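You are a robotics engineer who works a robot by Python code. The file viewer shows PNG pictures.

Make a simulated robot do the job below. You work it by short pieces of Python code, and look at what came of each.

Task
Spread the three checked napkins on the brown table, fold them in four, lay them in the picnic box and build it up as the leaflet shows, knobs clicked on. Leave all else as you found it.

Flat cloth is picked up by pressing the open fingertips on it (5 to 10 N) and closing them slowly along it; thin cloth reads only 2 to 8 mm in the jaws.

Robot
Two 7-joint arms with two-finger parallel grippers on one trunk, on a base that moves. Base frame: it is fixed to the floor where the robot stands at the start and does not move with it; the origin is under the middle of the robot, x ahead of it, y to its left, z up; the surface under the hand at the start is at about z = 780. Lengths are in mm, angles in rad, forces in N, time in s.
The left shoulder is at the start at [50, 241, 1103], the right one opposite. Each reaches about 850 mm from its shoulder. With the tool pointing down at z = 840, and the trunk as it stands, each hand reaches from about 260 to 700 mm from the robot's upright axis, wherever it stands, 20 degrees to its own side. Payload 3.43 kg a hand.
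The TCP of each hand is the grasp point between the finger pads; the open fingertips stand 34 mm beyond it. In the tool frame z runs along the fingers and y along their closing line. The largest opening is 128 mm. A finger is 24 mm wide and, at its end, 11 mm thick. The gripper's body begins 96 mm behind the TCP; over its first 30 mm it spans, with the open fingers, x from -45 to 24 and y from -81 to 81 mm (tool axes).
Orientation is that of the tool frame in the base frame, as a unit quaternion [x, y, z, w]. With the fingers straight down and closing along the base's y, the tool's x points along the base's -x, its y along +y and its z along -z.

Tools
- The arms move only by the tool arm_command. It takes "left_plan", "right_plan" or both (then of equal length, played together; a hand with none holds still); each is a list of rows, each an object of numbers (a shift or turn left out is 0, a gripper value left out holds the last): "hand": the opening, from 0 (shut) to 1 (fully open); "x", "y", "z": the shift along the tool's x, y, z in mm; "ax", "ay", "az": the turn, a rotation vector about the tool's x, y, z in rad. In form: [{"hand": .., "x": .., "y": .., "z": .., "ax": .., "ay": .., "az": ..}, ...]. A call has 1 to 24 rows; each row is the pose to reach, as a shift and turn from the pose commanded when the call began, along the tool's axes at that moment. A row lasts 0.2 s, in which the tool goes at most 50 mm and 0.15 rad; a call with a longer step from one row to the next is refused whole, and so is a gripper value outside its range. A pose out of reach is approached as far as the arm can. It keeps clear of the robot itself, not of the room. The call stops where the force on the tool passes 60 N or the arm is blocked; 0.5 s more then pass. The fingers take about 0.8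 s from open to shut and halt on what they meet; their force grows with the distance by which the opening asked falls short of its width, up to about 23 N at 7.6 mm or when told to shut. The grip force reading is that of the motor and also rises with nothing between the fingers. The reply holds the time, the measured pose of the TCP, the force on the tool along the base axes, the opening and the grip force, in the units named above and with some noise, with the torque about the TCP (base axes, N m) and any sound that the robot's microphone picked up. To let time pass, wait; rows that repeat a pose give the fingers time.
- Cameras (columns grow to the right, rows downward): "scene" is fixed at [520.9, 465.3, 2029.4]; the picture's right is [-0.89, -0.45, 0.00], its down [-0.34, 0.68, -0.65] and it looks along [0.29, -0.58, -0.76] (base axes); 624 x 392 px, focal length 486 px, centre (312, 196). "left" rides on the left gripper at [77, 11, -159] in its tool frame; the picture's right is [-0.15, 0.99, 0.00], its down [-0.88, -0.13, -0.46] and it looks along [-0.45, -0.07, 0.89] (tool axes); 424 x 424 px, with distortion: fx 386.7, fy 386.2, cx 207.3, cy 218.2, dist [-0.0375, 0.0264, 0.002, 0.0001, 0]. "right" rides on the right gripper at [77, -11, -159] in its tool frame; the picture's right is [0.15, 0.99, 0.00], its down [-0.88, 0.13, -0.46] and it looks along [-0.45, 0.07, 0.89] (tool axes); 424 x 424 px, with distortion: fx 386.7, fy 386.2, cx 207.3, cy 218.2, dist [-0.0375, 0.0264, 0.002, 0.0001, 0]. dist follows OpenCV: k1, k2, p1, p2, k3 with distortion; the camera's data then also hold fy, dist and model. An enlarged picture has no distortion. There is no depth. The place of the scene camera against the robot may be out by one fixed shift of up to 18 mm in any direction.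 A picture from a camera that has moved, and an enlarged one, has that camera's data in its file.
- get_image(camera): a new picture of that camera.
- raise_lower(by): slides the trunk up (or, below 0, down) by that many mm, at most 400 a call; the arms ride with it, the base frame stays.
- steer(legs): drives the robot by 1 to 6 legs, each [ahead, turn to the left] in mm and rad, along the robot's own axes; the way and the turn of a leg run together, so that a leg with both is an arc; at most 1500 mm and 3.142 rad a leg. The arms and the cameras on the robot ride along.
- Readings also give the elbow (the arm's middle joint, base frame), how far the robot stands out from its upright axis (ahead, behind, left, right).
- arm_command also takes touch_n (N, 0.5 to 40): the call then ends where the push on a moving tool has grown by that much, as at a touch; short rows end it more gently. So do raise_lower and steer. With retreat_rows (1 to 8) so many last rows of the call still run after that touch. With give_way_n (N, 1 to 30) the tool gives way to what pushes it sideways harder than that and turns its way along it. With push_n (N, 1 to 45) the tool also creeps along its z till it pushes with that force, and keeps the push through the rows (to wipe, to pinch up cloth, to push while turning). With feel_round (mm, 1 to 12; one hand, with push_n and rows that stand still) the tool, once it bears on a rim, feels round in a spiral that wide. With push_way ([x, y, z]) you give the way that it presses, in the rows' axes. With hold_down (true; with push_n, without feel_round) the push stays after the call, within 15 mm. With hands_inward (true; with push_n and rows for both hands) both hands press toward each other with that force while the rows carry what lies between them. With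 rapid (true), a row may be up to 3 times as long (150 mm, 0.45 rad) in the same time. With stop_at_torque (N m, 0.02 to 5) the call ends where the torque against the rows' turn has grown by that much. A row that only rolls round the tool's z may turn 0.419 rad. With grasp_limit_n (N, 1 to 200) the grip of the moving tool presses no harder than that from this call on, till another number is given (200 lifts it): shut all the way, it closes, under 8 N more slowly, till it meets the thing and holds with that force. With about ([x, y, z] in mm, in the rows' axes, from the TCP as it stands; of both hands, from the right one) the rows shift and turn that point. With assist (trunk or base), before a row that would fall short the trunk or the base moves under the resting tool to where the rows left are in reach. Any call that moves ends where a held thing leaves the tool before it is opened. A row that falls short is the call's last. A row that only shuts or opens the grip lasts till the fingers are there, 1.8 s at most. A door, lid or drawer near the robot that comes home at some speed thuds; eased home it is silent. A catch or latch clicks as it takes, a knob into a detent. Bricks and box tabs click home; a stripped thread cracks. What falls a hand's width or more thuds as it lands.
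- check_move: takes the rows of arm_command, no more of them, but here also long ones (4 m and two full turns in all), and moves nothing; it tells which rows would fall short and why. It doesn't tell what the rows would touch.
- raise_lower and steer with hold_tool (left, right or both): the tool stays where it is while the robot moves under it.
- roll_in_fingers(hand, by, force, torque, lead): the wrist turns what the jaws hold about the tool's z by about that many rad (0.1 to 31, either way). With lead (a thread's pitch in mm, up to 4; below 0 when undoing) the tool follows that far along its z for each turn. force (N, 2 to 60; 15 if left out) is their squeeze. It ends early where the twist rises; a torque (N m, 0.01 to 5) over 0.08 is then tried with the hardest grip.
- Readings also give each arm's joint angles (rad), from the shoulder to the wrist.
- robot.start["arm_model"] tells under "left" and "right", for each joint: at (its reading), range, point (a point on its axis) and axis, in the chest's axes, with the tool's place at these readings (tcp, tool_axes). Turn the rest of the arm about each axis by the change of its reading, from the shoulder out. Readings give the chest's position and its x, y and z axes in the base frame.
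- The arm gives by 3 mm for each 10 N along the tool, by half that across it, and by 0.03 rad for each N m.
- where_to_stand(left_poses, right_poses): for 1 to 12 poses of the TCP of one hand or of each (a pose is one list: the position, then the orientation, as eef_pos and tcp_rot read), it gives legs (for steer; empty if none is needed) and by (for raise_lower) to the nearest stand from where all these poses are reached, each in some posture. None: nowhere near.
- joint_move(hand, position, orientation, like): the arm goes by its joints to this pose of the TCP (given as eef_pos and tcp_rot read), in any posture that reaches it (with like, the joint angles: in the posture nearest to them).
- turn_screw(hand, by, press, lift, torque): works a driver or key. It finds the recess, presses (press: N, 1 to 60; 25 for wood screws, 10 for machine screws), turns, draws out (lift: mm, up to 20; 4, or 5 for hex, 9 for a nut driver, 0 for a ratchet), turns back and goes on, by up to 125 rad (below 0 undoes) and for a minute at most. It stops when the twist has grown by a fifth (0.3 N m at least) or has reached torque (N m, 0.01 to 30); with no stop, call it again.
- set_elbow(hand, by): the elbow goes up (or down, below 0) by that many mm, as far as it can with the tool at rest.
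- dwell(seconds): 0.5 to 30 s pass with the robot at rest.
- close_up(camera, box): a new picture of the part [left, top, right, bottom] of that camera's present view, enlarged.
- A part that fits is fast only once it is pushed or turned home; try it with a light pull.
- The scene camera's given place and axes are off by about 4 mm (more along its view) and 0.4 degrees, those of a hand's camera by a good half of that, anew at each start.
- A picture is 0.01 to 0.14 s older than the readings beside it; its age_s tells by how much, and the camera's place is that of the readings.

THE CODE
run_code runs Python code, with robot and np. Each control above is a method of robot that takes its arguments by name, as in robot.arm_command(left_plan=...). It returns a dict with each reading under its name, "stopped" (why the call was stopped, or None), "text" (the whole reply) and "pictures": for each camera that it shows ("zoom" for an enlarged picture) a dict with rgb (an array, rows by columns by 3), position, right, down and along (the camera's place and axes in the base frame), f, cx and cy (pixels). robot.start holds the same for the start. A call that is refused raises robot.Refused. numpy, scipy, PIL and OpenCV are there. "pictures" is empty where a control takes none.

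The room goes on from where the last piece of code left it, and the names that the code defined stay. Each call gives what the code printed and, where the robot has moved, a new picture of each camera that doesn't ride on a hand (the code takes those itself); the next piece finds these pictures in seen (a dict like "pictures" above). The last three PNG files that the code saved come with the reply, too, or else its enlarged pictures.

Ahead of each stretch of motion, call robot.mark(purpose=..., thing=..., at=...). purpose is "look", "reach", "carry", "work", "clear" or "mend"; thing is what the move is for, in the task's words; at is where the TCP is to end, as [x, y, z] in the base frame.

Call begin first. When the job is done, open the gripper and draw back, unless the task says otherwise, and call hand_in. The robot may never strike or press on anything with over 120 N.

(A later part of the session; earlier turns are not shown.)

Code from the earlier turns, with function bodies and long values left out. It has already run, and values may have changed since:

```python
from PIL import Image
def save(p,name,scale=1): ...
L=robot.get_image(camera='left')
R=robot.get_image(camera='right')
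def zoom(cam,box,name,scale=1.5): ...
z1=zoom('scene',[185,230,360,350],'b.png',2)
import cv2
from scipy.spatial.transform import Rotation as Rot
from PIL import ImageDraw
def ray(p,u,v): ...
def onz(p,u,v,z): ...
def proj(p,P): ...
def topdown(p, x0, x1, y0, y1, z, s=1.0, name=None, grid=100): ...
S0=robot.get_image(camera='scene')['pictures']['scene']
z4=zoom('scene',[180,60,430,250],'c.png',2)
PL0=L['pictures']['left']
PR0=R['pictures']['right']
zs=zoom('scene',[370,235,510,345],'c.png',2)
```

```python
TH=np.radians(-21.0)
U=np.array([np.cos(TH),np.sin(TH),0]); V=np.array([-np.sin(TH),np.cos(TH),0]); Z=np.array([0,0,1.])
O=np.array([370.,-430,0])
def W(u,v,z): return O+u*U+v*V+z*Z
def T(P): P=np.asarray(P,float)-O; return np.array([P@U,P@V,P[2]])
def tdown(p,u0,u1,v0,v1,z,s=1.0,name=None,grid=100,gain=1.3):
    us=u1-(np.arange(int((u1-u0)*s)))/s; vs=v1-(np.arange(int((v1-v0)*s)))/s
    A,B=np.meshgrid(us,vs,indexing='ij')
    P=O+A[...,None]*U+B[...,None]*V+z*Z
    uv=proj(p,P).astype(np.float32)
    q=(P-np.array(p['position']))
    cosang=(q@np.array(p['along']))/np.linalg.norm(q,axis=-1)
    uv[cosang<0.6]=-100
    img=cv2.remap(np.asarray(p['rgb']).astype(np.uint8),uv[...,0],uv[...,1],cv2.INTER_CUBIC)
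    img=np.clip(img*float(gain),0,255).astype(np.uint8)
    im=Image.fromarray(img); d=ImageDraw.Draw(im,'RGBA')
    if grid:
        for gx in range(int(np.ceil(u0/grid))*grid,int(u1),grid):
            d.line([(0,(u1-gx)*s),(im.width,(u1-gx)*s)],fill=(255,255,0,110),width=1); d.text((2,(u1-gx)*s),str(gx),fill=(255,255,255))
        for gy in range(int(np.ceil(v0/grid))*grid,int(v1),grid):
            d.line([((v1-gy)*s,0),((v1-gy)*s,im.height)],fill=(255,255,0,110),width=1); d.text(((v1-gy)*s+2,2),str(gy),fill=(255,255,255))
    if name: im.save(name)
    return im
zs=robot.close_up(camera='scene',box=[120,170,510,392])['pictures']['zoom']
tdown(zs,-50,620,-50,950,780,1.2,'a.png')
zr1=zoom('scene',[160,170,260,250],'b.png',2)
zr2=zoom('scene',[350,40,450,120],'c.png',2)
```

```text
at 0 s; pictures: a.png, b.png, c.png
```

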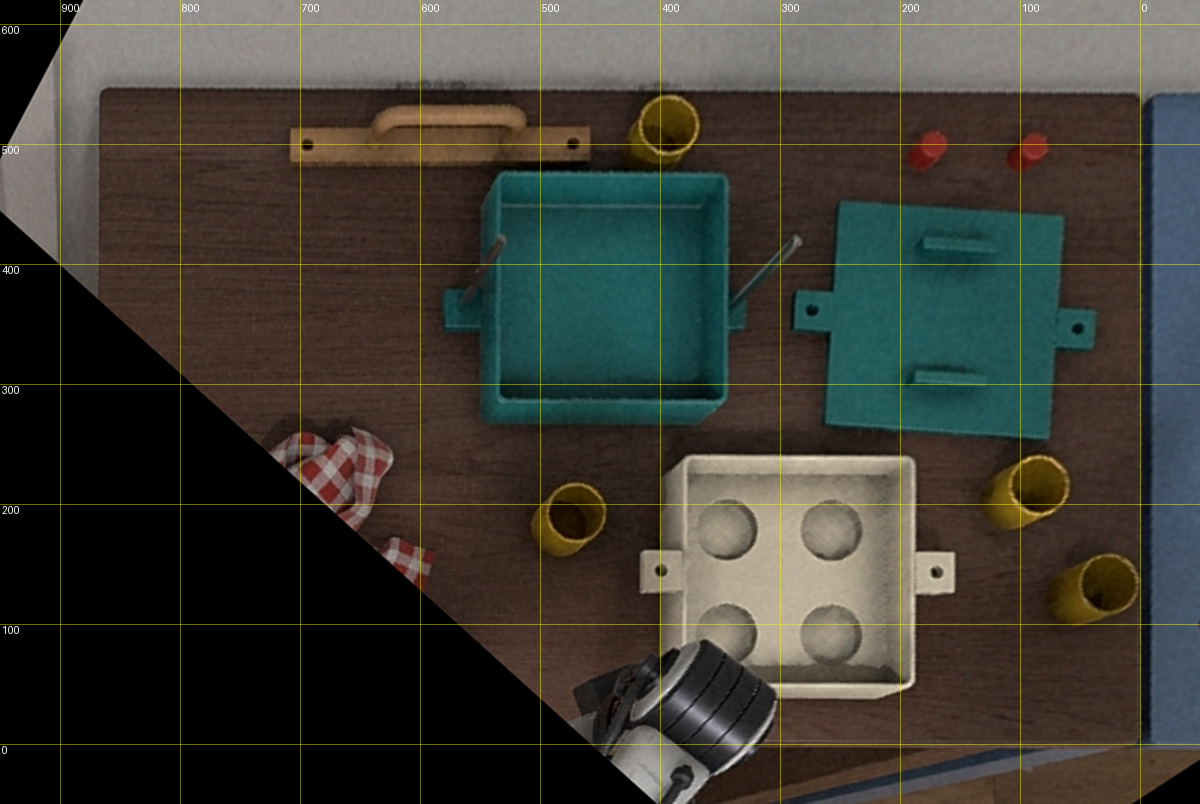

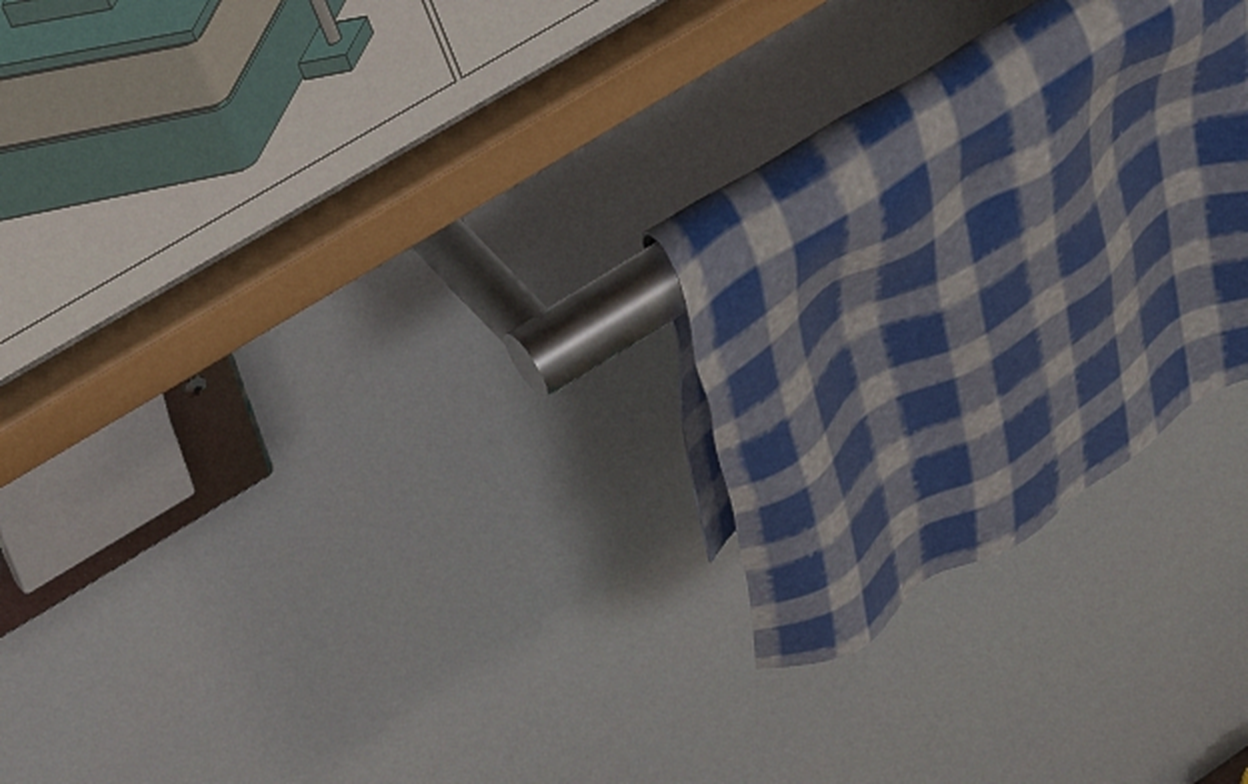

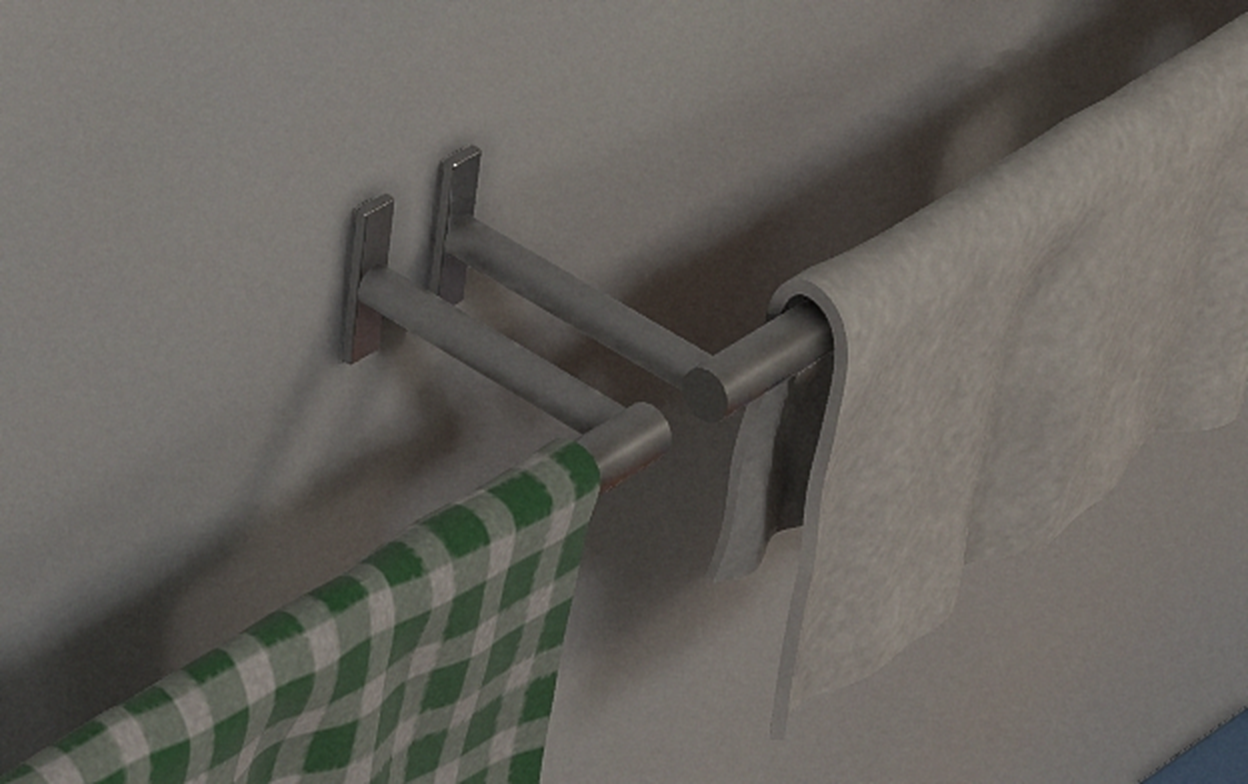

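```python
def onu(p,a,b,u):
    o,d=ray(p,a,b); t=(u-T(o)[0])/(d@U); return T(o+d*t)
def onv(p,a,b,v):
    o,d=ray(p,a,b); t=(v-T(o)[1])/(d@V); return T(o+d*t)
def tz(p,a,b,z): return T(onz(p,a,b,z))
np.set_printoptions(precision=1,suppress=True)
print('cam',T(S0['position']))
for wall in (548,560,575):
    a=onu(zr2,372/2,285/2,wall-4); b=onv(zr2,632/2,430/2,a[1]); print(wall,a,b, onz(zr2,632/2,430/2,a[2])-O, T(onz(zr2,632/2,430/2,a[2])))
    ur=T(onz(zr2,632/2,430/2,a[2]))[0]
    print(' rail left end',onu(zr1,528/2,362/2,ur))
    print(' blue front LL',onu(zr1,757/2,667/2,ur-12),' back LL',onu(zr1,710/2,562/2,ur+12),' top L',onu(zr1,665/2,250/2,ur))
    for nm,(x,y) in dict(blueLR=(628,515),blueTR=(632,335),greenLL=(686,461),greenTL=(692,295),greenLR=(970,308),greenTR=(1000,112)).items():
        print('  ',nm,onu(z4,x/2,y/2,ur-10))
    print(' shelf', onu(z4,561/2,297/2,wall-80))
```

```text
cam [-180.   889.9 2029.4]
548 [ 544.     6.8 1246.8] [ 448.9    6.8 1249.8] [ 422.6 -158.6 1246.8] [ 451.3    3.4 1246.8]
 rail left end [ 451.3  633.  1248. ]
 blue front LL [ 439.3  603.5 1122.4]  back LL [ 463.3  597.9 1134.4]  top L [ 451.3  596.5 1256. ]
   blueLR [ 441.3  349.5 1113.7]
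   blueTR [ 441.3  344.6 1260.6]
   greenLL [ 441.3  301.3 1127.8]
   greenTL [ 441.3  299.  1263. ]
   greenLR [ 441.3   33.9 1092.2]
   greenTR [ 441.3   35.4 1257.8]
 shelf [ 468.   372.8 1288.1]
560 [ 556.    -7.8 1233.8] [ 459.3   -7.8 1236.9] [ 427.1 -176.1 1233.8] [ 461.8  -11.3 1233.8]
 rail left end [ 461.8  628.8 1235. ]
 blue front LL [ 449.8  598.7 1107.1]  back LL [ 473.8  593.2 1119.9]  top L [ 461.8  591.7 1243.2]
   blueLR [ 451.8  340.4 1098.3]
   blueTR [ 451.8  335.5 1247.7]
   greenLL [ 451.8  291.4 1112.6]
   greenTL [ 451.8  289.  1250.1]
   greenLR [ 451.8   19.4 1076.5]
   greenTR [ 451.8   21.  1244.8]
 shelf [ 480.   363.2 1274.4]
575 [ 571.   -26.1 1217.6] [ 472.3  -26.1 1220.7] [ 432.7 -197.9 1217.6] [ 474.9  -29.7 1217.6]
 rail left end [ 474.9  623.4 1218.8]
 blue front LL [ 462.9  592.6 1087.9]  back LL [ 486.9  587.2 1101.7]  top L [ 474.9  585.6 1227.1]
   blueLR [ 464.9  329.  1079. ]
   blueTR [ 464.9  324.  1231.5]
   greenLL [ 464.9  279.  1093.6]
   greenTL [ 464.9  276.6 1234. ]
   greenLR [ 464.9    1.4 1056.7]
   greenTR [ 464.9    3.  1228.6]
 shelf [ 495.   351.3 1257.2]
at 0 s; pictures: none, as the robot has not moved
```

```python
AM=robot.start['arm_model']
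from scipy.optimize import least_squares
def fk_chest(side,q,full=False):
    m=AM[side]; Rm=np.eye(3); t=np.zeros(3); pts=[]
    for i in range(7):
        ax=np.array(m['axis'][i]); ax=ax/np.linalg.norm(ax); p=np.array(m['point'][i])
        pts.append(Rm@p+t)
        r=Rot.from_rotvec(ax*(q[i]-m['at'][i])).as_matrix()
        t=Rm@(p-r@p)+t; Rm=Rm@r
    pos=Rm@np.array(m['tcp'])+t; Rt=Rm@np.array(m['tool_axes']).T
    return (pos,Rt,np.array(pts)) if full else (pos,Rt)
def Rz(a): return Rot.from_rotvec([0,0,a]).as_matrix()
RT=np.stack([U,V,Z],1)   # table->base
def stand(u,v,hd=0,zc=1103): return (W(u,v,zc),Rz(TH+np.radians(hd)))
QREF={'left':np.array([1.655,0.6,-1.485,1.325,1.62,-1.5,0.0]),'right':np.array([1.655,0.6,-1.485,1.325,1.62,-1.5,0.0])}
def ik(side,pos,Rm,st,q0=None,w=3.0):
    c,Rc=st; p=Rc.T@(np.asarray(pos)-c); Rg=Rc.T@Rm
    rng=np.array(AM[side]['range']); 
    q0=QREF[side] if q0 is None else np.array(q0)
    def f(q):
        a,b=fk_chest(side,q)
        return np.r_[a-p,300*Rot.from_matrix(b@Rg.T).as_rotvec(),w*(q-q0)*0.3]
    s=least_squares(f,np.clip(q0,rng[:,0]+.06,rng[:,1]-.06),bounds=(rng[:,0]+.05,rng[:,1]-.05))
    a,b,pts=fk_chest(side,s.x,True)
    return s.x,np.linalg.norm(s.fun[:6]),np.array([T(Rc@x+c) for x in pts])
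def ori(xaz,lean_u=0,lean_v=0):
    """tool down, tool x at azimuth xaz (deg, table frame); then fingers swung toward +u by lean_u and toward +v by lean_v"""
    a=np.radians(xaz); x=np.array([np.cos(a),np.sin(a),0]); z=np.array([0,0,-1.]); M=np.stack([x,np.cross(z,x),z],1)
    M=Rot.from_rotvec([0,-np.radians(lean_u),0]).as_matrix()@Rot.from_rotvec([np.radians(lean_v),0,0]).as_matrix()@M
    return RT@M
print(RT.T@ori(90,30)[:,2], RT.T@ori(90,0,30)[:,2])
np.set_printoptions(precision=2,suppress=True,linewidth=160)
for su,sv in ((-330,640),(-300,600),(-300,520)):
    st=stand(su,sv); print('stand',su,sv)
    for nm,side,P,M in [('far L','left',(285,830,814),ori(90)),('far R','right',(285,595,814),ori(-90)),('near L','left',(40,830,814),ori(90)),('near R','right',(40,595,814),ori(-90)),
        ('box R','right',(360,450,830),ori(180,10)),('blue L','left',(445,580,1120),ori(90,125)),('blue R','right',(445,355,1120),ori(-90,125)),
        ('f2 R near','right',(40,830,814),ori(180,15)),('f2 L far','left',(145,830,814),ori(0,-5)),('f2 L far2','left',(145,595,814),ori(0,-5))]:
        q,e,pts=ik(side,W(*P),M,st); print('  ',nm,round(e,1),q,'elbow',pts[3].round(),'wrist',pts[5].round())
# probe own body
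for x in (300,250,200,150):
    r=robot.check_move(left_plan=[{'x':524-x,'y':-79,'z':150}]); print(x,r['text'][:400])
```

```text
[ 0.5  0.  -0.9] [ 0.   0.5 -0.9]
stand -330 640
   far L 0.0 [ 1.49  0.34 -1.61  0.87  1.55 -1.48 -1.03] elbow [  18.  965. 1079.] wrist [ 285.  830. 1050.]
   far R 0.0 [ 1.48 -0.08 -1.6   0.51  1.55 -1.48 -0.98] elbow [  26.  444. 1076.] wrist [ 285.  595. 1050.]
   near L 0.0 [ 1.5   0.88 -1.68  2.14  1.45 -1.46 -0.31] elbow [ -68. 1108. 1087.] wrist [  40.  830. 1050.]
   near R 0.0 [ 1.5   0.4  -1.67  1.94  1.47 -1.47 -0.02] elbow [  13.  297. 1082.] wrist [  40.  595. 1050.]
   box R 0.0 [ 1.51  0.15 -1.58  0.47  1.51 -1.34  0.33] elbow [  29.  373. 1083.] wrist [ 319.  450. 1062.]
   blue L 11.4 [ 1.36 -0.35 -1.6   0.3  -1.03 -0.99  0.76] elbow [  -2.  756. 1043.] wrist [242. 589. 989.]
   blue R 0.0 [ 1.76  0.42 -2.49  1.06 -0.61 -1.24  1.27] elbow [   6.  283. 1142.] wrist [252. 355. 985.]
   f2 R near 4.3 [ 1.34 -0.35 -1.57  1.35  1.08 -1.62  1.68] elbow [  -3.  524. 1038.] wrist [ -21.  825. 1042.]
   f2 L far 0.0 [ 1.49  0.67 -1.63  1.61  1.58 -1.52 -2.21] elbow [ -26. 1059. 1082.] wrist [ 165.  830. 1049.]
   f2 L far2 0.0 [ 1.48  0.   -1.62  1.16  1.58 -1.53 -1.98] elbow [  29.  862. 1074.] wrist [ 165.  595. 1049.]
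stand -300 600
   far L 0.0 [ 1.5   0.53 -1.62  1.12  1.55 -1.47 -0.98] elbow [  27.  981. 1081.] wrist [ 285.  830. 1050.]
   far R 0.0 [ 1.49 -0.07 -1.61  0.7   1.55 -1.48 -0.8 ] elbow [  57.  401. 1077.] wrist [ 285.  595. 1050.]
   near L 0.0 [ 1.5   1.06 -1.69  2.27  1.42 -1.45 -0.36] elbow [ -82. 1102. 1088.] wrist [  40.  830. 1050.]
   near R 0.0 [ 1.5   0.27 -1.68  1.94  1.46 -1.48  0.11] elbow [  53.  296. 1080.] wrist [  40.  595. 1050.]
   box R 0.0 [ 1.51  0.23 -1.6   0.8   1.46 -1.35  0.58] elbow [  56.  307. 1084.] wrist [ 319.  450. 1062.]
   blue L 0.0 [ 1.68 -0.24 -2.46  0.8  -0.14 -1.33  0.9 ] elbow [  48.  755. 1120.] wrist [252. 580. 985.]
   blue R 0.0 [ 1.78  0.46 -2.39  1.27 -0.62 -1.33  1.09] elbow [  30.  233. 1148.] wrist [252. 355. 985.]
   f2 R near 37.9 [ 1.31 -0.35 -1.57  1.42  1.06 -1.59  1.75] elbow [  25.  484. 1030.] wrist [ -15.  782. 1041.]
   f2 L far 0.0 [ 1.5   0.83 -1.64  1.76  1.57 -1.51 -2.21] elbow [ -28. 1058. 1085.] wrist [ 165.  830. 1049.]
   f2 L far2 0.0 [ 1.48  0.17 -1.63  1.44  1.58 -1.51 -1.88] elbow [  58.  874. 1075.] wrist [ 165.  595. 1049.]
stand -300 520
   far L 0.0 [ 1.49  0.66 -1.61  1.09  1.55 -1.47 -1.14] elbow [   6.  937. 1082.] wrist [ 285.  830. 1050.]
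   far R 12.9 [ 1.47 -0.35 -1.57  0.36  1.51 -1.47 -0.86] elbow [  33.  404. 1075.] wrist [ 272.  585. 1051.]
   near L 0.0 [ 1.49  1.32 -1.68  2.24  1.44 -1.44 -0.64] elbow [-153. 1056. 1093.] wrist [  40.  830. 1050.]
   near R 0.0 [ 1.5   0.01 -1.67  1.7   1.49 -1.48  0.13] elbow [  59.  296. 1079.] wrist [  40.  595. 1050.]
   box R 0.0 [ 1.51 -0.   -1.61  0.59  1.47 -1.36  0.61] elbow [  59.  300. 1084.] wrist [ 319.  450. 1062.]
   blue L 0.0 [ 1.74  0.01 -2.4   1.06 -0.3  -1.4   0.93] elbow [  58.  750. 1140.] wrist [252. 580. 985.]
   blue R 0.0 [ 1.77  0.29 -2.38  1.23 -0.49 -1.38  1.  ] elbow [  48.  205. 1148.] wrist [252. 355. 985.]
   f2 R near 100.4 [ 1.3  -0.35 -1.57  1.39  1.03 -1.45  1.72] elbow [  24.  404. 1027.] wrist [  -7.  703. 1036.]
   f2 L far 0.0 [ 1.5   1.01 -1.64  1.74  1.57 -1.51 -2.42] elbow [ -69. 1014. 1088.] wrist [ 165.  830. 1049.]
   f2 L far2 0.0 [ 1.49  0.41 -1.63  1.61  1.57 -1.51 -1.94] elbow [  41.  867. 1078.] wrist [ 165.  595. 1049.]
300 every row is in reach
250 every row is in reach
200 left hand would fall short: row 1 (row 1: the arm would meet the robot's body; short by 43.0 mm and 0.0 rad; no clear posture reaches the last pose from here; it does with the base -100.0 mm ahead and 0.0 to the left; it does with the tool turned by [0.0, 0.262, 0.0] rad about the base axes; with assist the robot looks for a place from which the rows are in reach)
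150 left hand would fall short: row 1 (row 1: the arm would meet the robot's body; short by 88.0 mm and 0.0 rad; no clear posture reaches the last pose from here; it does with the base -100.0 mm ahead and 0.0 to the left; it does with the tool turned by [0.0, 0.524, 0.0] rad about the base axes; with assist the robot looks for a place from which the rows are in reach)
at 0 s; pictures: scene
```

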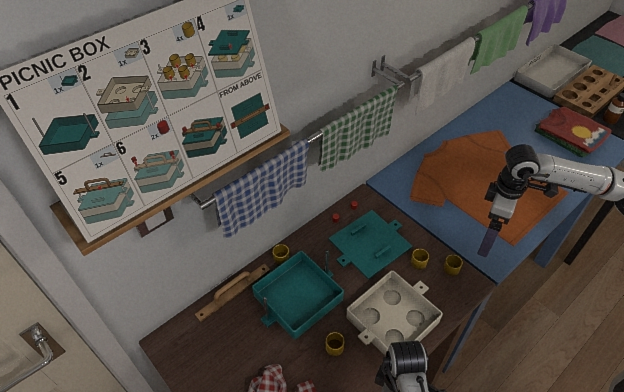

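```python
def quat2R(q): return Rot.from_quat(q).as_matrix()
ST=dict(robot.start)
def pose(side): return np.array(ST[side+'_eef_pos'],float),quat2R(ST[side+'_tcp_rot'])
def row(p0,R0,p,Rm,hand=None):
    d=R0.T@(np.asarray(p)-p0); a=Rot.from_matrix(R0.T@Rm).as_rotvec()
    r=dict(x=float(d[0]),y=float(d[1]),z=float(d[2]),ax=float(a[0]),ay=float(a[1]),az=float(a[2]))
    if hand is not None: r['hand']=float(np.clip(hand,0,1))
    return r
p0,R0=pose('left')
for x,y,z in ((300,241,400),(200,241,400),(200,241,300),(250,241,290),(150,300,280),(50,350,270),(50,300,270)):
    r=robot.check_move(left_plan=[row(p0,R0,(400,300,800),Rz(-1.57)@R0),row(p0,R0,(x,y,z),Rz(-1.57)@R0)]); print(x,y,z,r['text'][:200])
print(robot.where_to_stand(left_poses=[list(W(300,830,814))+list(Rot.from_matrix(ori(90)).as_quat())],right_poses=[list(W(300,590,814))+list(Rot.from_matrix(ori(-90)).as_quat())])['text'])
print(robot.where_to_stand(right_poses=[list(W(500,407,814))+list(Rot.from_matrix(ori(180)).as_quat())])['text'])
```

```text
300 241 400 every row is in reach
200 241 400 left hand would fall short: row 2 (row 2: the arm would meet the robot's body; short by 39.0 mm and 0.0 rad; no clear posture reaches the last pose from here; it does with the base -100.0 mm ahead and
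200 241 300 left hand would fall short: row 2 (row 2: the arm would meet the robot's body; short by 97.0 mm and 0.0 rad; no clear posture reaches the last pose from here; it does with the base -100.0 mm ahead and
250 241 290 left hand would fall short: row 2 (row 2: the arm would meet the robot's body; short by 8.0 mm and 0.0 rad; another posture of the arm reaches the last pose; with assist the robot looks for a place fr
150 300 280 every row is in reach
50 350 270 every row is in reach
50 300 270 left hand would fall short: row 2 (row 2: the arm would meet the robot's body; short by 41.0 mm and 0.0 rad; no clear posture reaches the last pose from here; it does with the base -100.0 mm ahead and
legs: [[0.0, 0.197], [382.4, 0.0], [0.0, -0.197]]
by: 0.0
legs: [[300.0, 0.0], [0.0, 1.047]]
by: 0.0
at 0 s; pictures: scene
```

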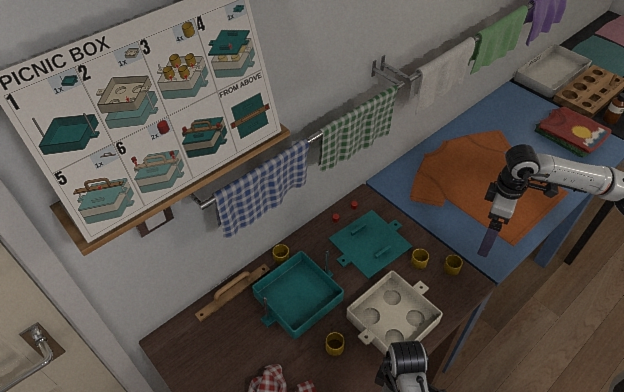

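```python
from scipy.optimize import fsolve
def upd(r):
    global ST
    ST={**ST,**{k:v for k,v in r.items() if k not in('pictures',)}}
    return r
def arc(p,d,th):
    x,y,h=p
    if abs(th)<1e-6: return (x+d*np.cos(h),y+d*np.sin(h),h)
    r=d/th; return (x+r*(np.sin(h+th)-np.sin(h)),y-r*(np.cos(h+th)-np.cos(h)),h+th)
def two_arcs(u,v,hd,th1):
    p=tuple(ST['robot x, y, heading']); g=W(u,v,0); th2=TH+np.radians(hd)-p[2]-th1
    s=fsolve(lambda d: np.array(arc(arc(p,d[0],th1),d[1],th2)[:2])-g[:2],[100,100])
    return [[float(s[0]),float(th1)],[float(s[1]),float(th2)]]
def show():
    for s in('left','right'):
        p,Rm=pose(s); M=RT.T@Rm
        print(s,'T',T(p).round(1),'x',M[:,0].round(2),'z',M[:,2].round(2),'gap',ST[s+'_finger_gap'],'F',np.round(RT.T@np.array(ST[s+'_wrist_force']),1),'q',np.round(ST[s+'_joint angles'],2))
    x,y,h=ST['robot x, y, heading']; print('robot',T([x,y,0])[:2].round(),'hd',round(np.degrees(h-TH),1),'chest z',ST['chest position'][2],'t',ST['time'],'stopped',ST.get('stopped'))
for th1 in (1.0,1.2,1.4,1.6,1.8): print(two_arcs(-330,690,0,th1))
```

```text
[[1249.475262601112, 1.0], [-844.1721361284403, -1.3665191429188093]]
[[1035.038100931585, 1.2], [-599.3638550319505, -1.5665191429188092]]
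[[804.3968080812357, 1.4], [-336.54739902614074, -1.7665191429188092]]
[[556.6546726948108, 1.6], [-54.4052372188709, -1.9665191429188094]]
[[290.7021886499755, 1.8], [248.67804943920373, -2.1665191429188093]]
at 0 s; pictures: none, as the robot has not moved
```

```python
def three_legs(u,v,hd,d1=40,d3=60,guess=None):
    p=tuple(ST['robot x, y, heading']); g=W(u,v,0); hg=TH+np.radians(hd)
    if guess is None:
        guess=[np.arctan2(g[1]-p[1],g[0]-p[0])-p[2],np.hypot(g[0]-p[0],g[1]-p[1])]
    def f(s): return np.array(arc(arc(arc(p,d1,s[0]),s[1],0),d3,hg-p[2]-s[0])[:2])-g[:2]
    s=fsolve(f,guess); assert np.linalg.norm(f(s))<1
    return [[float(d1),float(s[0])],[float(s[1]),0.],[float(d3),float(hg-p[2]-s[0])]]
legs=three_legs(-330,690,0); print(legs)
robot.mark(purpose='reach',thing='red checked napkin',at=list(W(194,769,933)))
r=upd(robot.steer(legs=legs)); print(r['text']); show()
def pic(side): return robot.get_image(camera=side)['pictures'][side]
PL=pic('left'); PR=pic('right'); save(PL,'L.png',2); save(PR,'R.png',2)
tdown(PL,-50,500,450,950,780,1.8,'a.png',50)
```

```text
[[40.0, 0.9312616227989543], [372.07752310676295, 0.0], [60.0, -1.2977807657177636]]
time: 8.0
left_eef_pos: [823.6, 219.3, 933.2]
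left_tcp_rot: [0.178, 0.984, 0.002, -0.001]
left_wrist_force: [-0.5, -1.4, -0.1]
left_ft_torque: [0.33, -0.1, 0.09]
left_finger_gap: 128.0
left_grasp_force: 0.0
left_joint angles: [1.653, 0.321, -1.484, 1.326, 1.618, -1.703, 1.018]
left_elbow: [746.0, 506.0, 1130.0]
right_eef_pos: [578.1, -214.9, 1028.8]
right_tcp_rot: [0.181, 0.983, 0.0, 0.001]
right_wrist_force: [-2.4, -0.6, -0.1]
right_ft_torque: [0.14, -0.6, -0.03]
right_finger_gap: 128.0
right_grasp_force: 0.0
right_joint angles: [2.154, 1.133, -1.84, 1.553, -1.33, 1.836, -2.721]
right_elbow: [289.0, -212.0, 1181.0]
trunk travel left (down, up): [-275.0, 126.0]
robot x, y, heading: [307.7, 331.2, -0.362]
stands out: [570.0, 280.0, 380.0, 580.0]
chest position: [305.8, 331.2, 1103.4]
chest axes: [[0.9347, -0.3555, -0.0002], [0.3555, 0.9347, -0.0002], [0.0002, 0.0001, 1.0]]
left T [190.8 768.7 933.2] x [-1.   -0.01  0.  ] z [-0.  0. -1.] gap 128.0 F [ 0.  -1.5 -0.1] q [ 1.65  0.32 -1.48  1.33  1.62 -1.7   1.02]
right T [ 117.2  275.4 1028.8] x [-1. -0. -0.] z [ 0.  0. -1.] gap 128.0 F [-2.  -1.4 -0.1] q [ 2.15  1.13 -1.84  1.55 -1.33  1.84 -2.72]
robot [-331.  688.] hd 0.3 chest z 1103.4 t 8.0 stopped None
at 8 s; pictures: scene, L.png, R.png, a.png
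```

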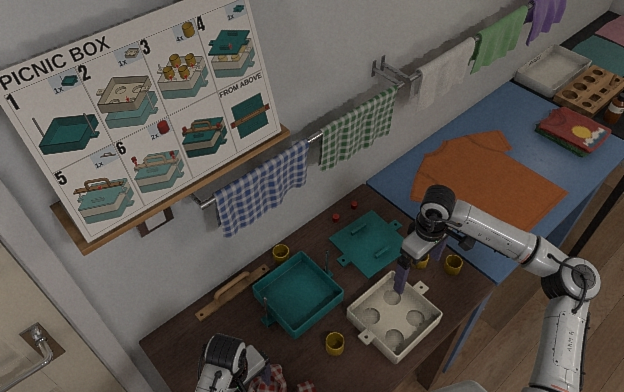

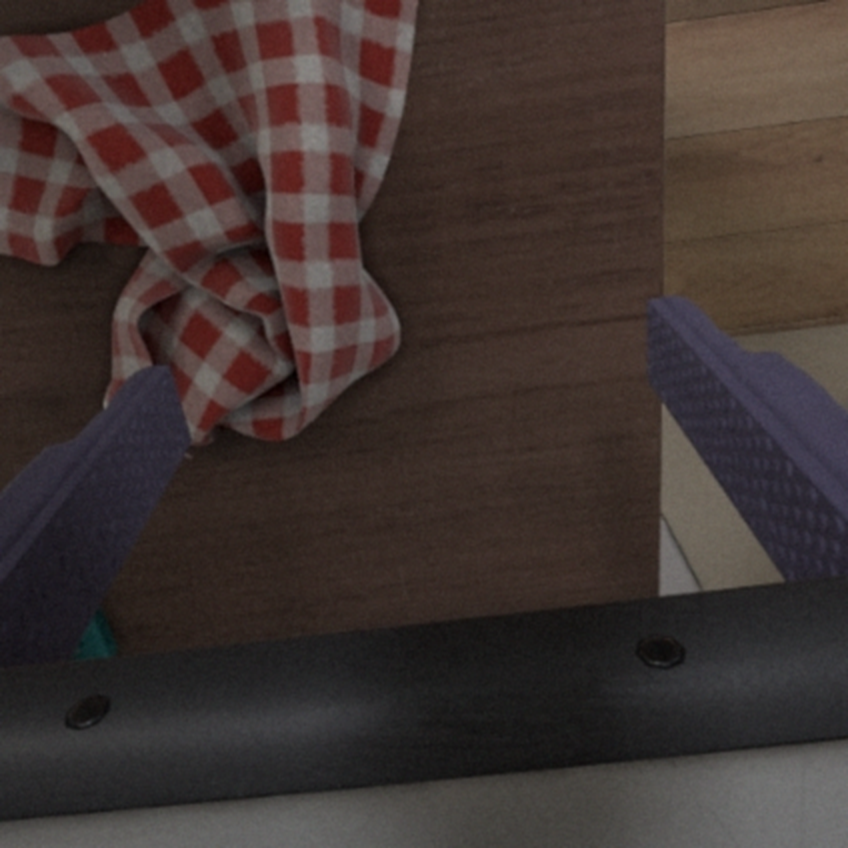

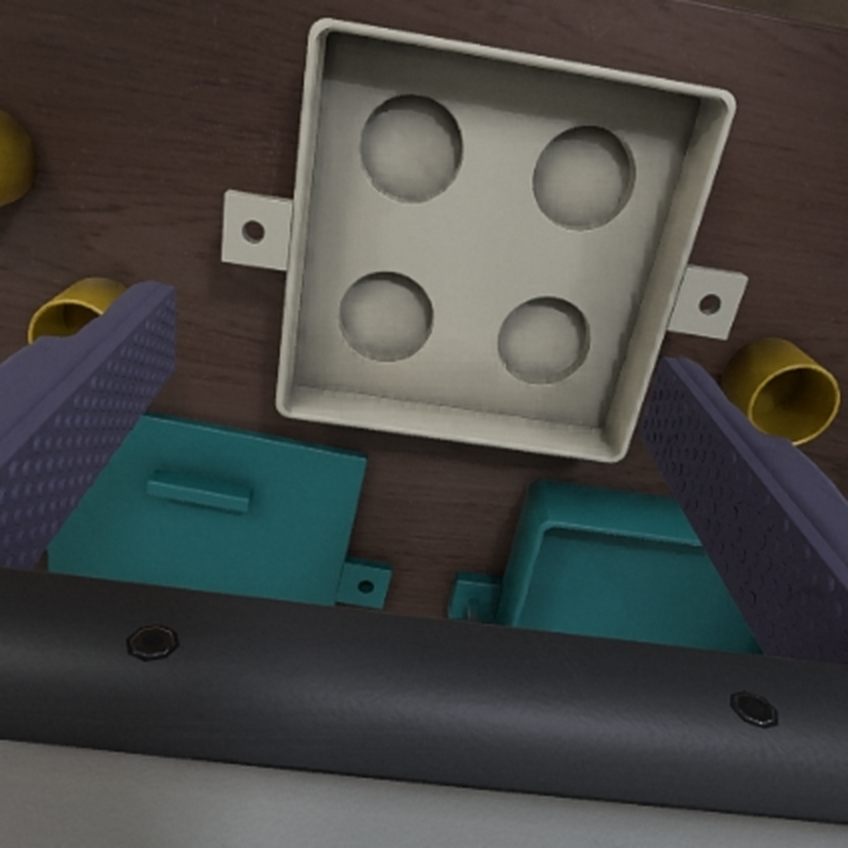

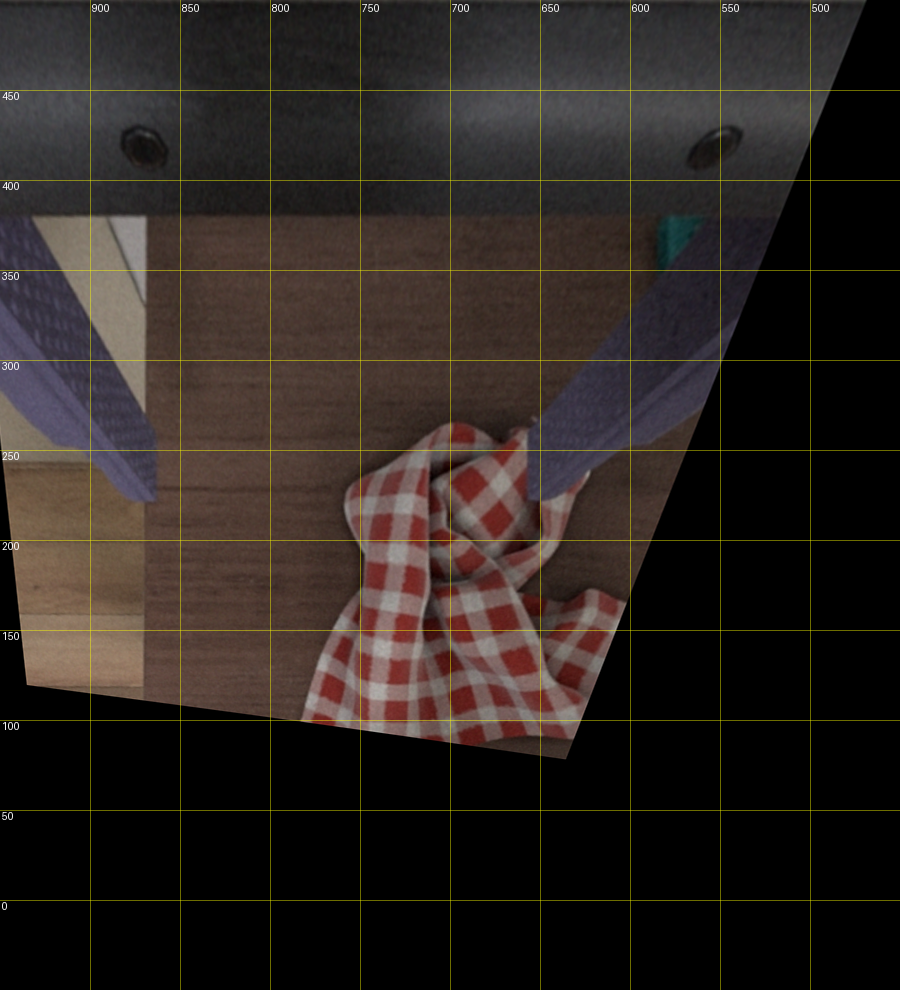

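```python
from scipy.spatial.transform import Slerp
PR_tray=PR
def make_path(start,wps,rnd):
    # start=(p,R,h); wps list of (p,R,h) ; returns function of s in [0,n]
    P=[start[0]];Rs=[start[1]];H=[start[2]]
    for p,Rm,h in wps:
        P.append(P[-1] if p is None else np.asarray(p,float)); Rs.append(Rs[-1] if Rm is None else Rm); H.append(H[-1] if h is None else h)
    return np.array(P),Rs,np.array(H,float)
HAND={'left':1.0,'right':1.0}
def plan(left=None,right=None,v=200,w=0.65,rnd=25,ease=True):
    paths={}
    for s,wps in (('left',left),('right',right)):
        if wps: paths[s]=make_path((*pose(s),HAND[s]),wps,rnd)
    n=len(next(iter(paths.values()))[0])-1
    vs=v if np.ndim(v) else [v]*n
    dur=np.zeros(n)
    for P,Rs,H in paths.values():
        for i in range(n):
            dur[i]=max(dur[i],np.linalg.norm(P[i+1]-P[i])/vs[i],Rot.from_matrix(Rs[i].T@Rs[i+1]).magnitude()/w,abs(H[i+1]-H[i])*0.8,0.02)
    tk=np.r_[0,np.cumsum(dur)]; tot=tk[-1]
    ramp=min(0.3,tot/2) if ease else 0
    N=int(np.ceil((tot+ramp)/0.2-1e-6)); TT=N*0.2
    tt=np.linspace(0,TT,N*20+1)
    vel=np.clip(np.minimum(tt,TT-tt)/ramp,0,1) if ramp>0 else np.ones_like(tt)
    ss=np.r_[0,np.cumsum((vel[1:]+vel[:-1])/2)]; ss=ss/ss[-1]*tot
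    ss=ss[20::20]; ss[-1]=tot
    out={}
    for s,(P,Rs,H) in paths.items():
        sl=Slerp(tk,Rot.from_matrix(np.array(Rs))); L_=[]
        for t in ss:
            hw=min(rnd/max(vs),t,tot-t)
            ts=np.linspace(t-hw,t+hw,9)
            p=np.array([np.interp(ts,tk,P[:,k]).mean() for k in range(3)])
            L_.append((p,sl(min(t,tot)).as_matrix(),float(np.interp(t,tk,H))))
        out[s]=L_
    return out
def play(pl,check=False,**kw):
    N=len(next(iter(pl.values()))); k=int(np.ceil(N/24)); edges=np.linspace(0,N,k+1).round().astype(int); r=None
    for a,b in zip(edges[:-1],edges[1:]):
        args={}
        for s,L_ in pl.items():
            p0,R0=pose(s); hs=[x[2] for x in L_]
            chg=any(abs(h-HAND[s])>1e-6 for h in hs[a:b])
            args[s+'_plan']=[row(p0,R0,p,Rm,h if chg else None) for p,Rm,h in L_[a:b]]
        if check:
            print('check:',robot.check_move(**args)['text'][:600]); continue
        r=upd(robot.arm_command(**args,**kw))
        for s,L_ in pl.items(): HAND[s]=L_[b-1][2]
        extra=[l for l in r['text'].split('\n') if not any(l.startswith(k) for k in ST.keys())]
        if extra: print('  |',' / '.join(extra))
        if r['stopped']: print('STOPPED',r['stopped']); break
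    return r
def go(left=None,right=None,v=200,w=0.65,rnd=25,check=False,ease=True,**kw):
    return play(plan(left,right,v,w,rnd,ease),check,**kw)
def G(mm): return mm/128.
def cur_stand(): return (np.array(ST['chest position'],float),np.array(ST['chest axes'],float).T)
def mark(purpose,thing,at): robot.mark(purpose=purpose,thing=thing,at=[float(x) for x in at])
mark('reach','red checked napkin',W(130,800,960))
go(left=[(W(130,800,960),ori(90),G(60))])
q,e,_=ik('right',W(140,570,980),ori(-90),cur_stand()); print(q,e)
mark('reach','red checked napkin',W(140,570,980))
r=upd(robot.joint_move(hand='right',position=[float(x) for x in W(140,570,980)],orientation=[float(x) for x in Rot.from_matrix(ori(-90)).as_quat()],like=[float(x) for x in q])); print(r['stopped'])
show()
PL=pic('left'); PR=pic('right')
tdown(PL,0,350,520,900,785,2.5,'a.png',50); tdown(PR,0,350,520,900,785,2.5,'b.png',50)
```

```text
[ 1.75  0.51 -1.47  1.6   1.74 -1.76 -0.45] 0.0015694226855349524
None
left T [129.9 799.5 960.2] x [-0.  1.  0.] z [ 0.01  0.   -1.  ] gap 59.2 F [-0.3 -2.2 -0.3] q [ 1.66  0.5  -1.4   1.66  1.67 -1.78 -0.4 ]
right T [140.1 569.6 979.7] x [-0. -1. -0.] z [ 0.  0. -1.] gap 128.0 F [-0.7 -0.3 -0.6] q [ 1.75  0.51 -1.46  1.6   1.74 -1.76 -0.45]
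robot [-331.  688.] hd 0.3 chest z 1103.4 t 17.2 stopped None
at 17 s; pictures: scene, a.png, b.png
```

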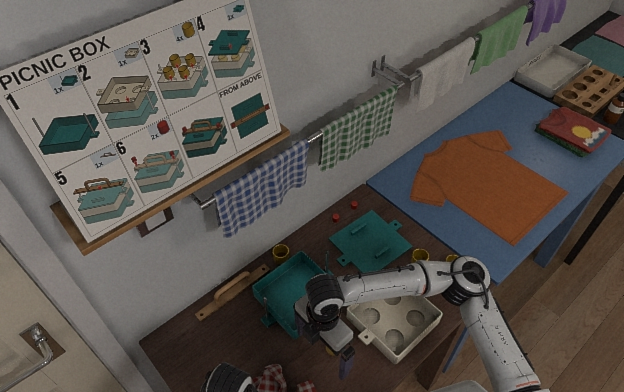

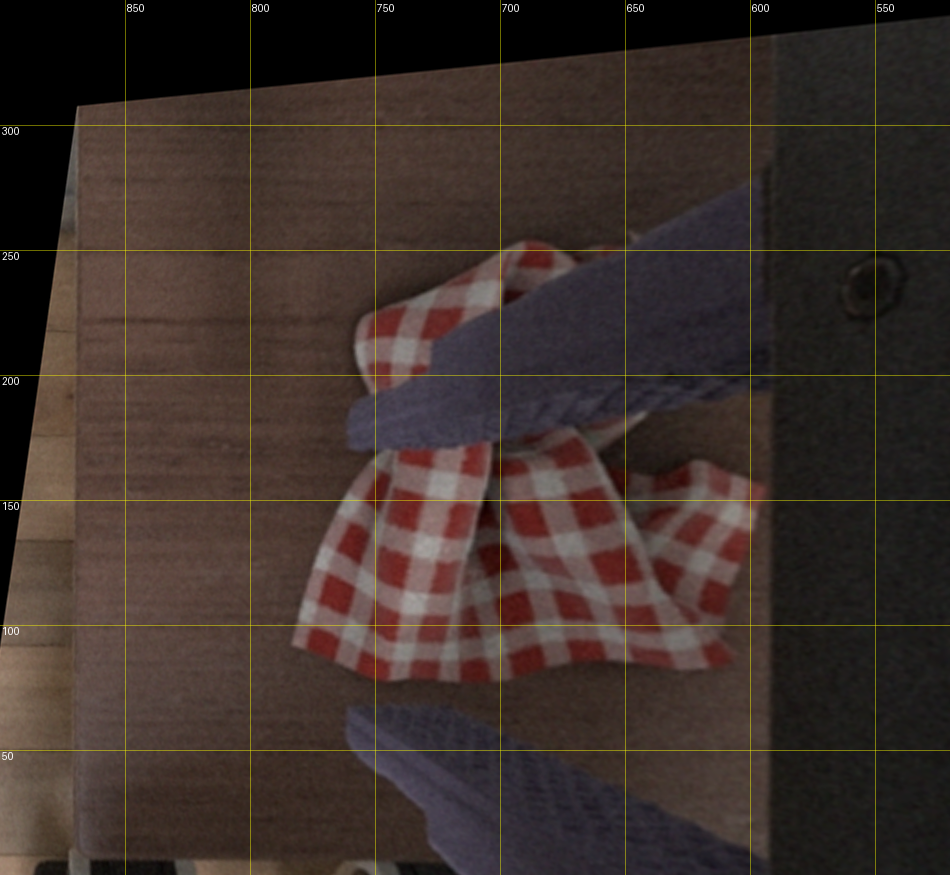

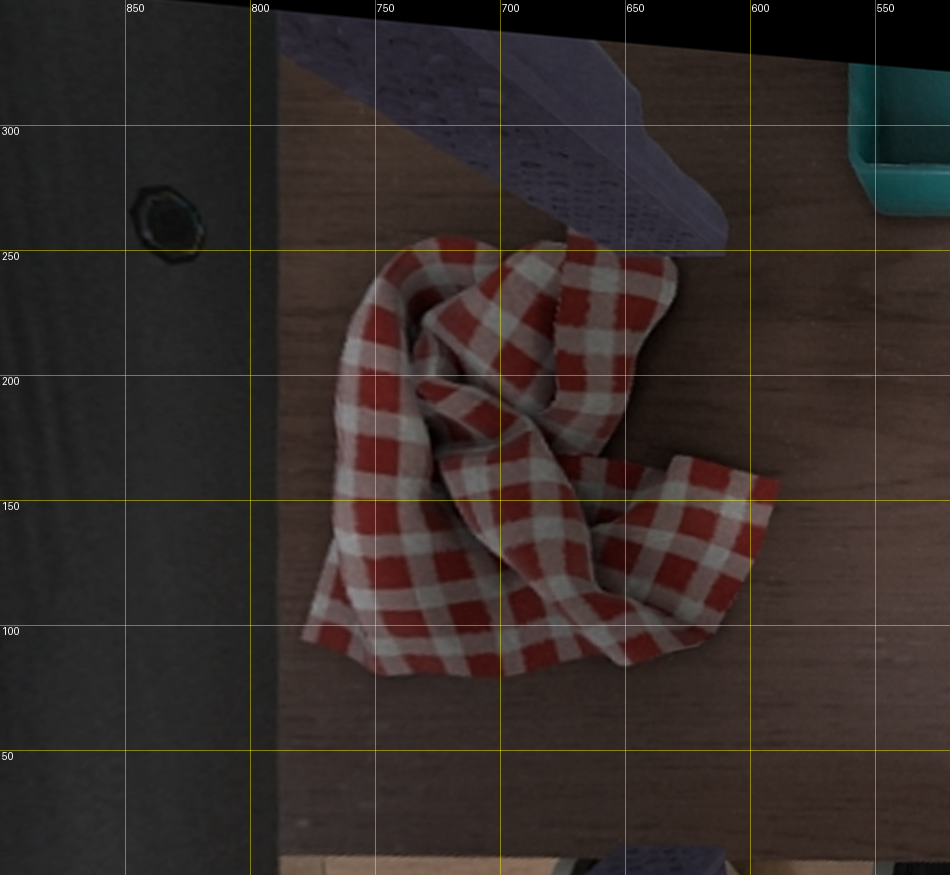

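```python
def zoom_at(cam,P,half=50,name=None,scale=2,pp=None):
    pp=pp or pic(cam); c=proj(pp,P); Wd,Ht=pp['rgb'].shape[1],pp['rgb'].shape[0]
    l=int(np.clip(c[0]-half,0,Wd-2*half)); t=int(np.clip(c[1]-half,0,Ht-2*half))
    z=robot.close_up(camera=cam,box=[l,t,l+2*half,t+2*half])['pictures']['zoom']
    if name: save(z,name,scale)
    return z
def tri(obs):
    A=np.zeros((3,3)); b=np.zeros(3); rays=[ray(p,a,c) for p,a,c in obs]
    for o,d in rays: M=np.eye(3)-np.outer(d,d); A+=M; b+=M@o
    x=np.linalg.solve(A,b); return T(x),[round(float(np.linalg.norm(np.cross(x-o,d))),1) for o,d in rays]
def bright(name,g=1.5):
    im=np.asarray(Image.open(name)).astype(float); Image.fromarray(np.clip(im*g,0,255).astype(np.uint8)).save(name)
zl=zoom_at('left',W(150,690,785),110,'a.png',2.4); zr=zoom_at('right',W(160,680,785),110,'b.png',2.4); bright('a.png'); bright('b.png')
print(zl['rgb'].shape)
```

```text
(424, 424, 3)
at 17 s; pictures: a.png, b.png
```

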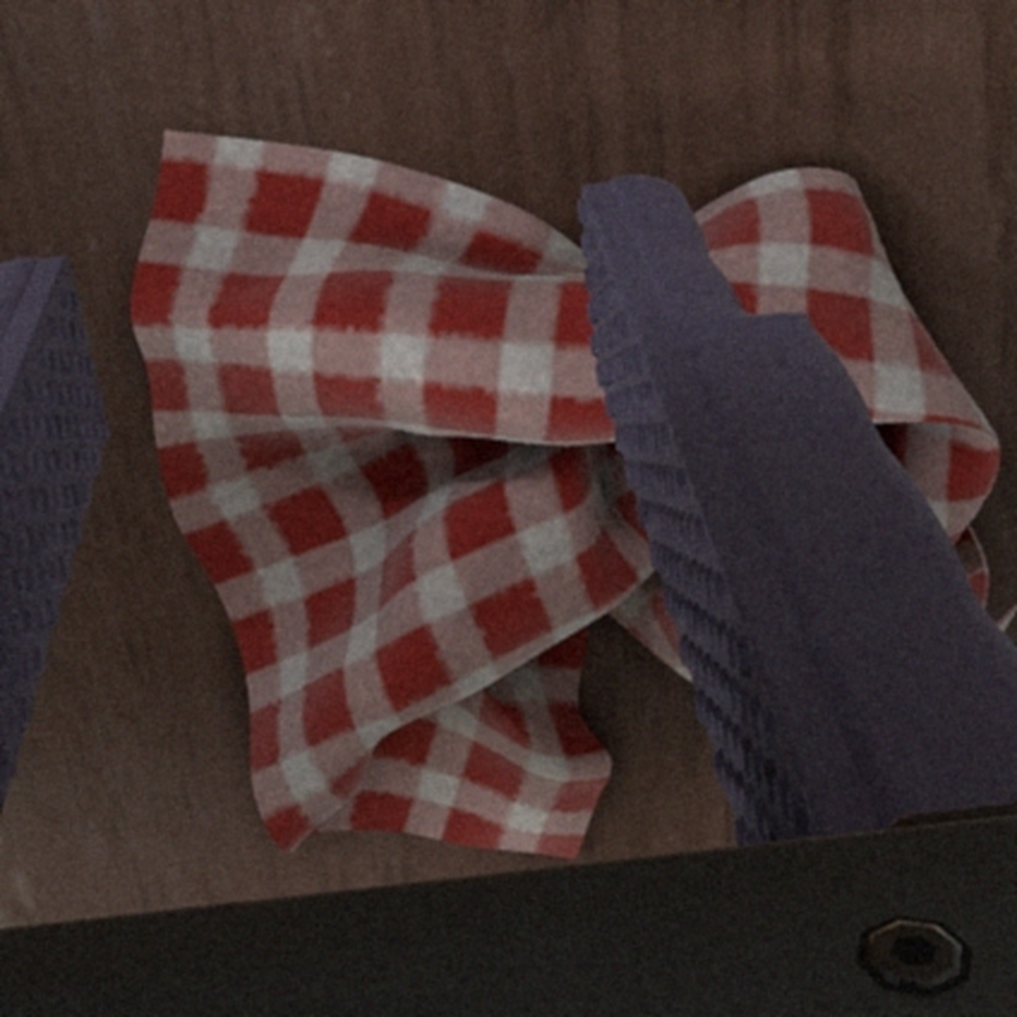

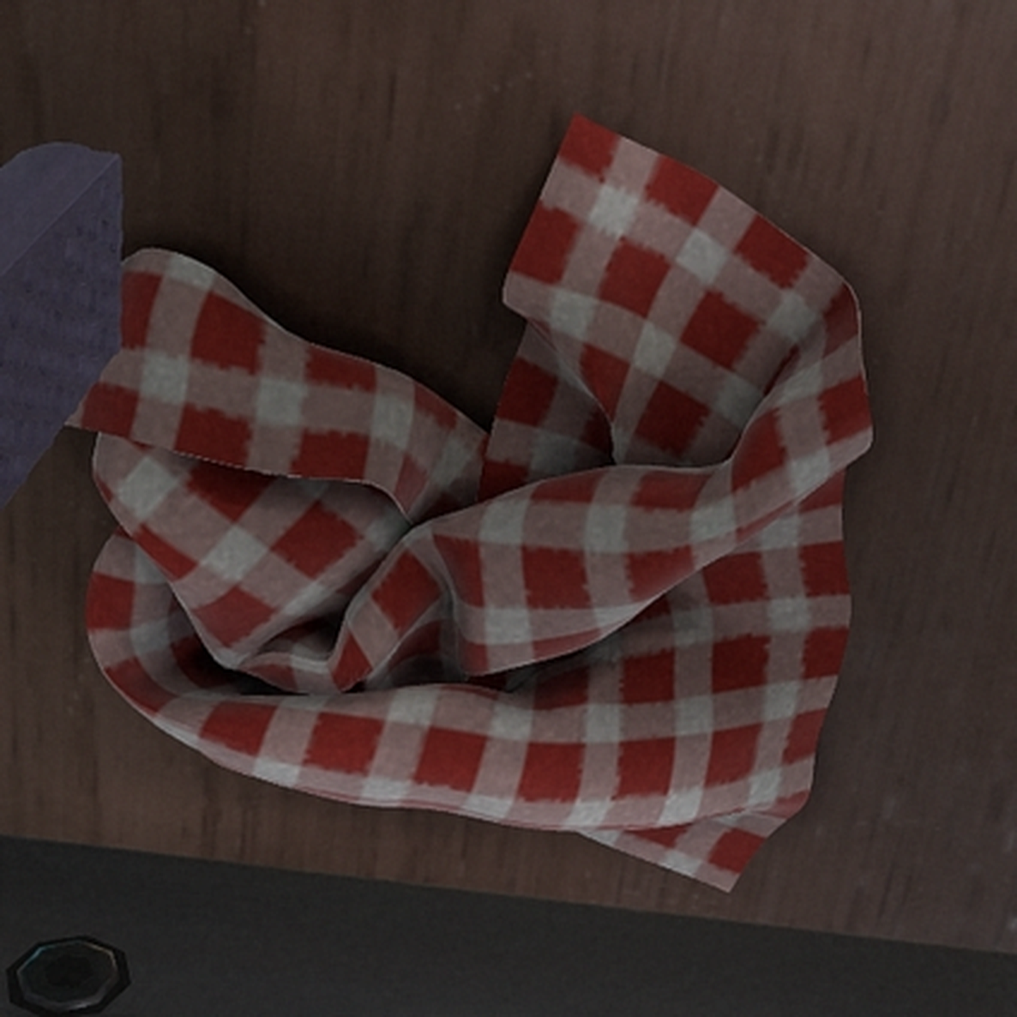

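```python
k=2.4
for nm,a,b in [('Lcorner',(165,130),(731,891)),('Rcorner',(577,857),(577,114)),('wave near',(285,850),(868,447)),('wave R',(611,765),(504,300)),('wave L',(133,310),(808,800)),('white1',(525,820),(612,208)),('white ridge',(523,368),(603,808))]:
    print(nm,tri([(zl,a[0]/k,a[1]/k),(zr,b[0]/k,b[1]/k)]))
```

```text
Lcorner (array([ 92.65, 782.27, 781.75]), [0.6, 0.6])
Rcorner (array([156.49, 589.6 , 780.07]), [0.2, 0.2])
wave near (array([ 92.09, 635.77, 822.04]), [1.1, 1.1])
wave R (array([166.06, 626.55, 794.11]), [0.6, 0.6])
wave L (array([ 79.59, 747.86, 786.42]), [0.3, 0.3])
white1 (array([145.95, 606.67, 785.04]), [1.1, 1.1])
white ridge (array([142.8 , 736.22, 816.37]), [11.8, 11.8])
at 17 s; pictures: none, as the robot has not moved
```

```python
def raw(sides,rows,**kw):
    r=upd(robot.arm_command(**{s+'_plan':rows for s in sides},**kw))
    for s in sides:
        hs=[x['hand'] for x in rows if 'hand' in x]
        if hs: HAND[s]=hs[-1]
    extra=[l for l in r['text'].split('\n') if not any(l.startswith(k) for k in ST.keys())]
    if extra: print('  |',' / '.join(extra))
    if r['stopped']: print('STOPPED',r['stopped'])
    return r
def pinch(sides,g0,f=8,n=7,wait=4):
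    rows=[{'z':0.0} for i in range(wait)]+[{'hand':G(g0)*(1-(i+1)/n)} for i in range(n)]+[{'hand':0.0}]*2
    return raw(sides,rows,push_n=f)
mark('reach','red checked napkin',W(153,615,814))
go(right=[(W(153,615,860),ori(-25),G(36)),(W(153,615,819),None,None)],v=[200,100])
show()
mark('work','red checked napkin',W(153,615,814))
r=pinch(['right'],36); show(); print(ST['right_grasp_force'])
PL=pic('left'); PR=pic('right'); save(PL,'L.png',2); save(PR,'R.png',2)
```

```text
left T [129.9 799.6 960.3] x [-0.  1.  0.] z [ 0.01  0.   -1.  ] gap 59.2 F [-0.5 -1.9  0.3] q [ 1.66  0.5  -1.4   1.66  1.67 -1.78 -0.4 ]
right T [152.4 614.4 819.5] x [ 0.91 -0.42 -0.  ] z [ 0.  0. -1.] gap 36.6 F [0.9 0.  0.7] q [ 1.47  0.39 -1.58  1.52  1.48 -1.52 -1.56]
robot [-331.  688.] hd 0.3 chest z 1102.9 t 20.3 stopped None
left T [129.4 799.6 960.6] x [-0.  1.  0.] z [ 0.01  0.   -1.  ] gap 59.2 F [-0.6 -1.5  0.1] q [ 1.66  0.5  -1.4   1.66  1.67 -1.78 -0.4 ]
right T [153.3 616.2 815.8] x [ 0.91 -0.43 -0.  ] z [ 0.    0.01 -1.  ] gap 4.3 F [ 1.1 -0.1  8.9] q [ 1.46  0.38 -1.58  1.52  1.47 -1.51 -1.56]
robot [-331.  688.] hd 0.3 chest z 1102.9 t 28.6 stopped None
2.1
at 29 s; pictures: scene, L.png, R.png
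```

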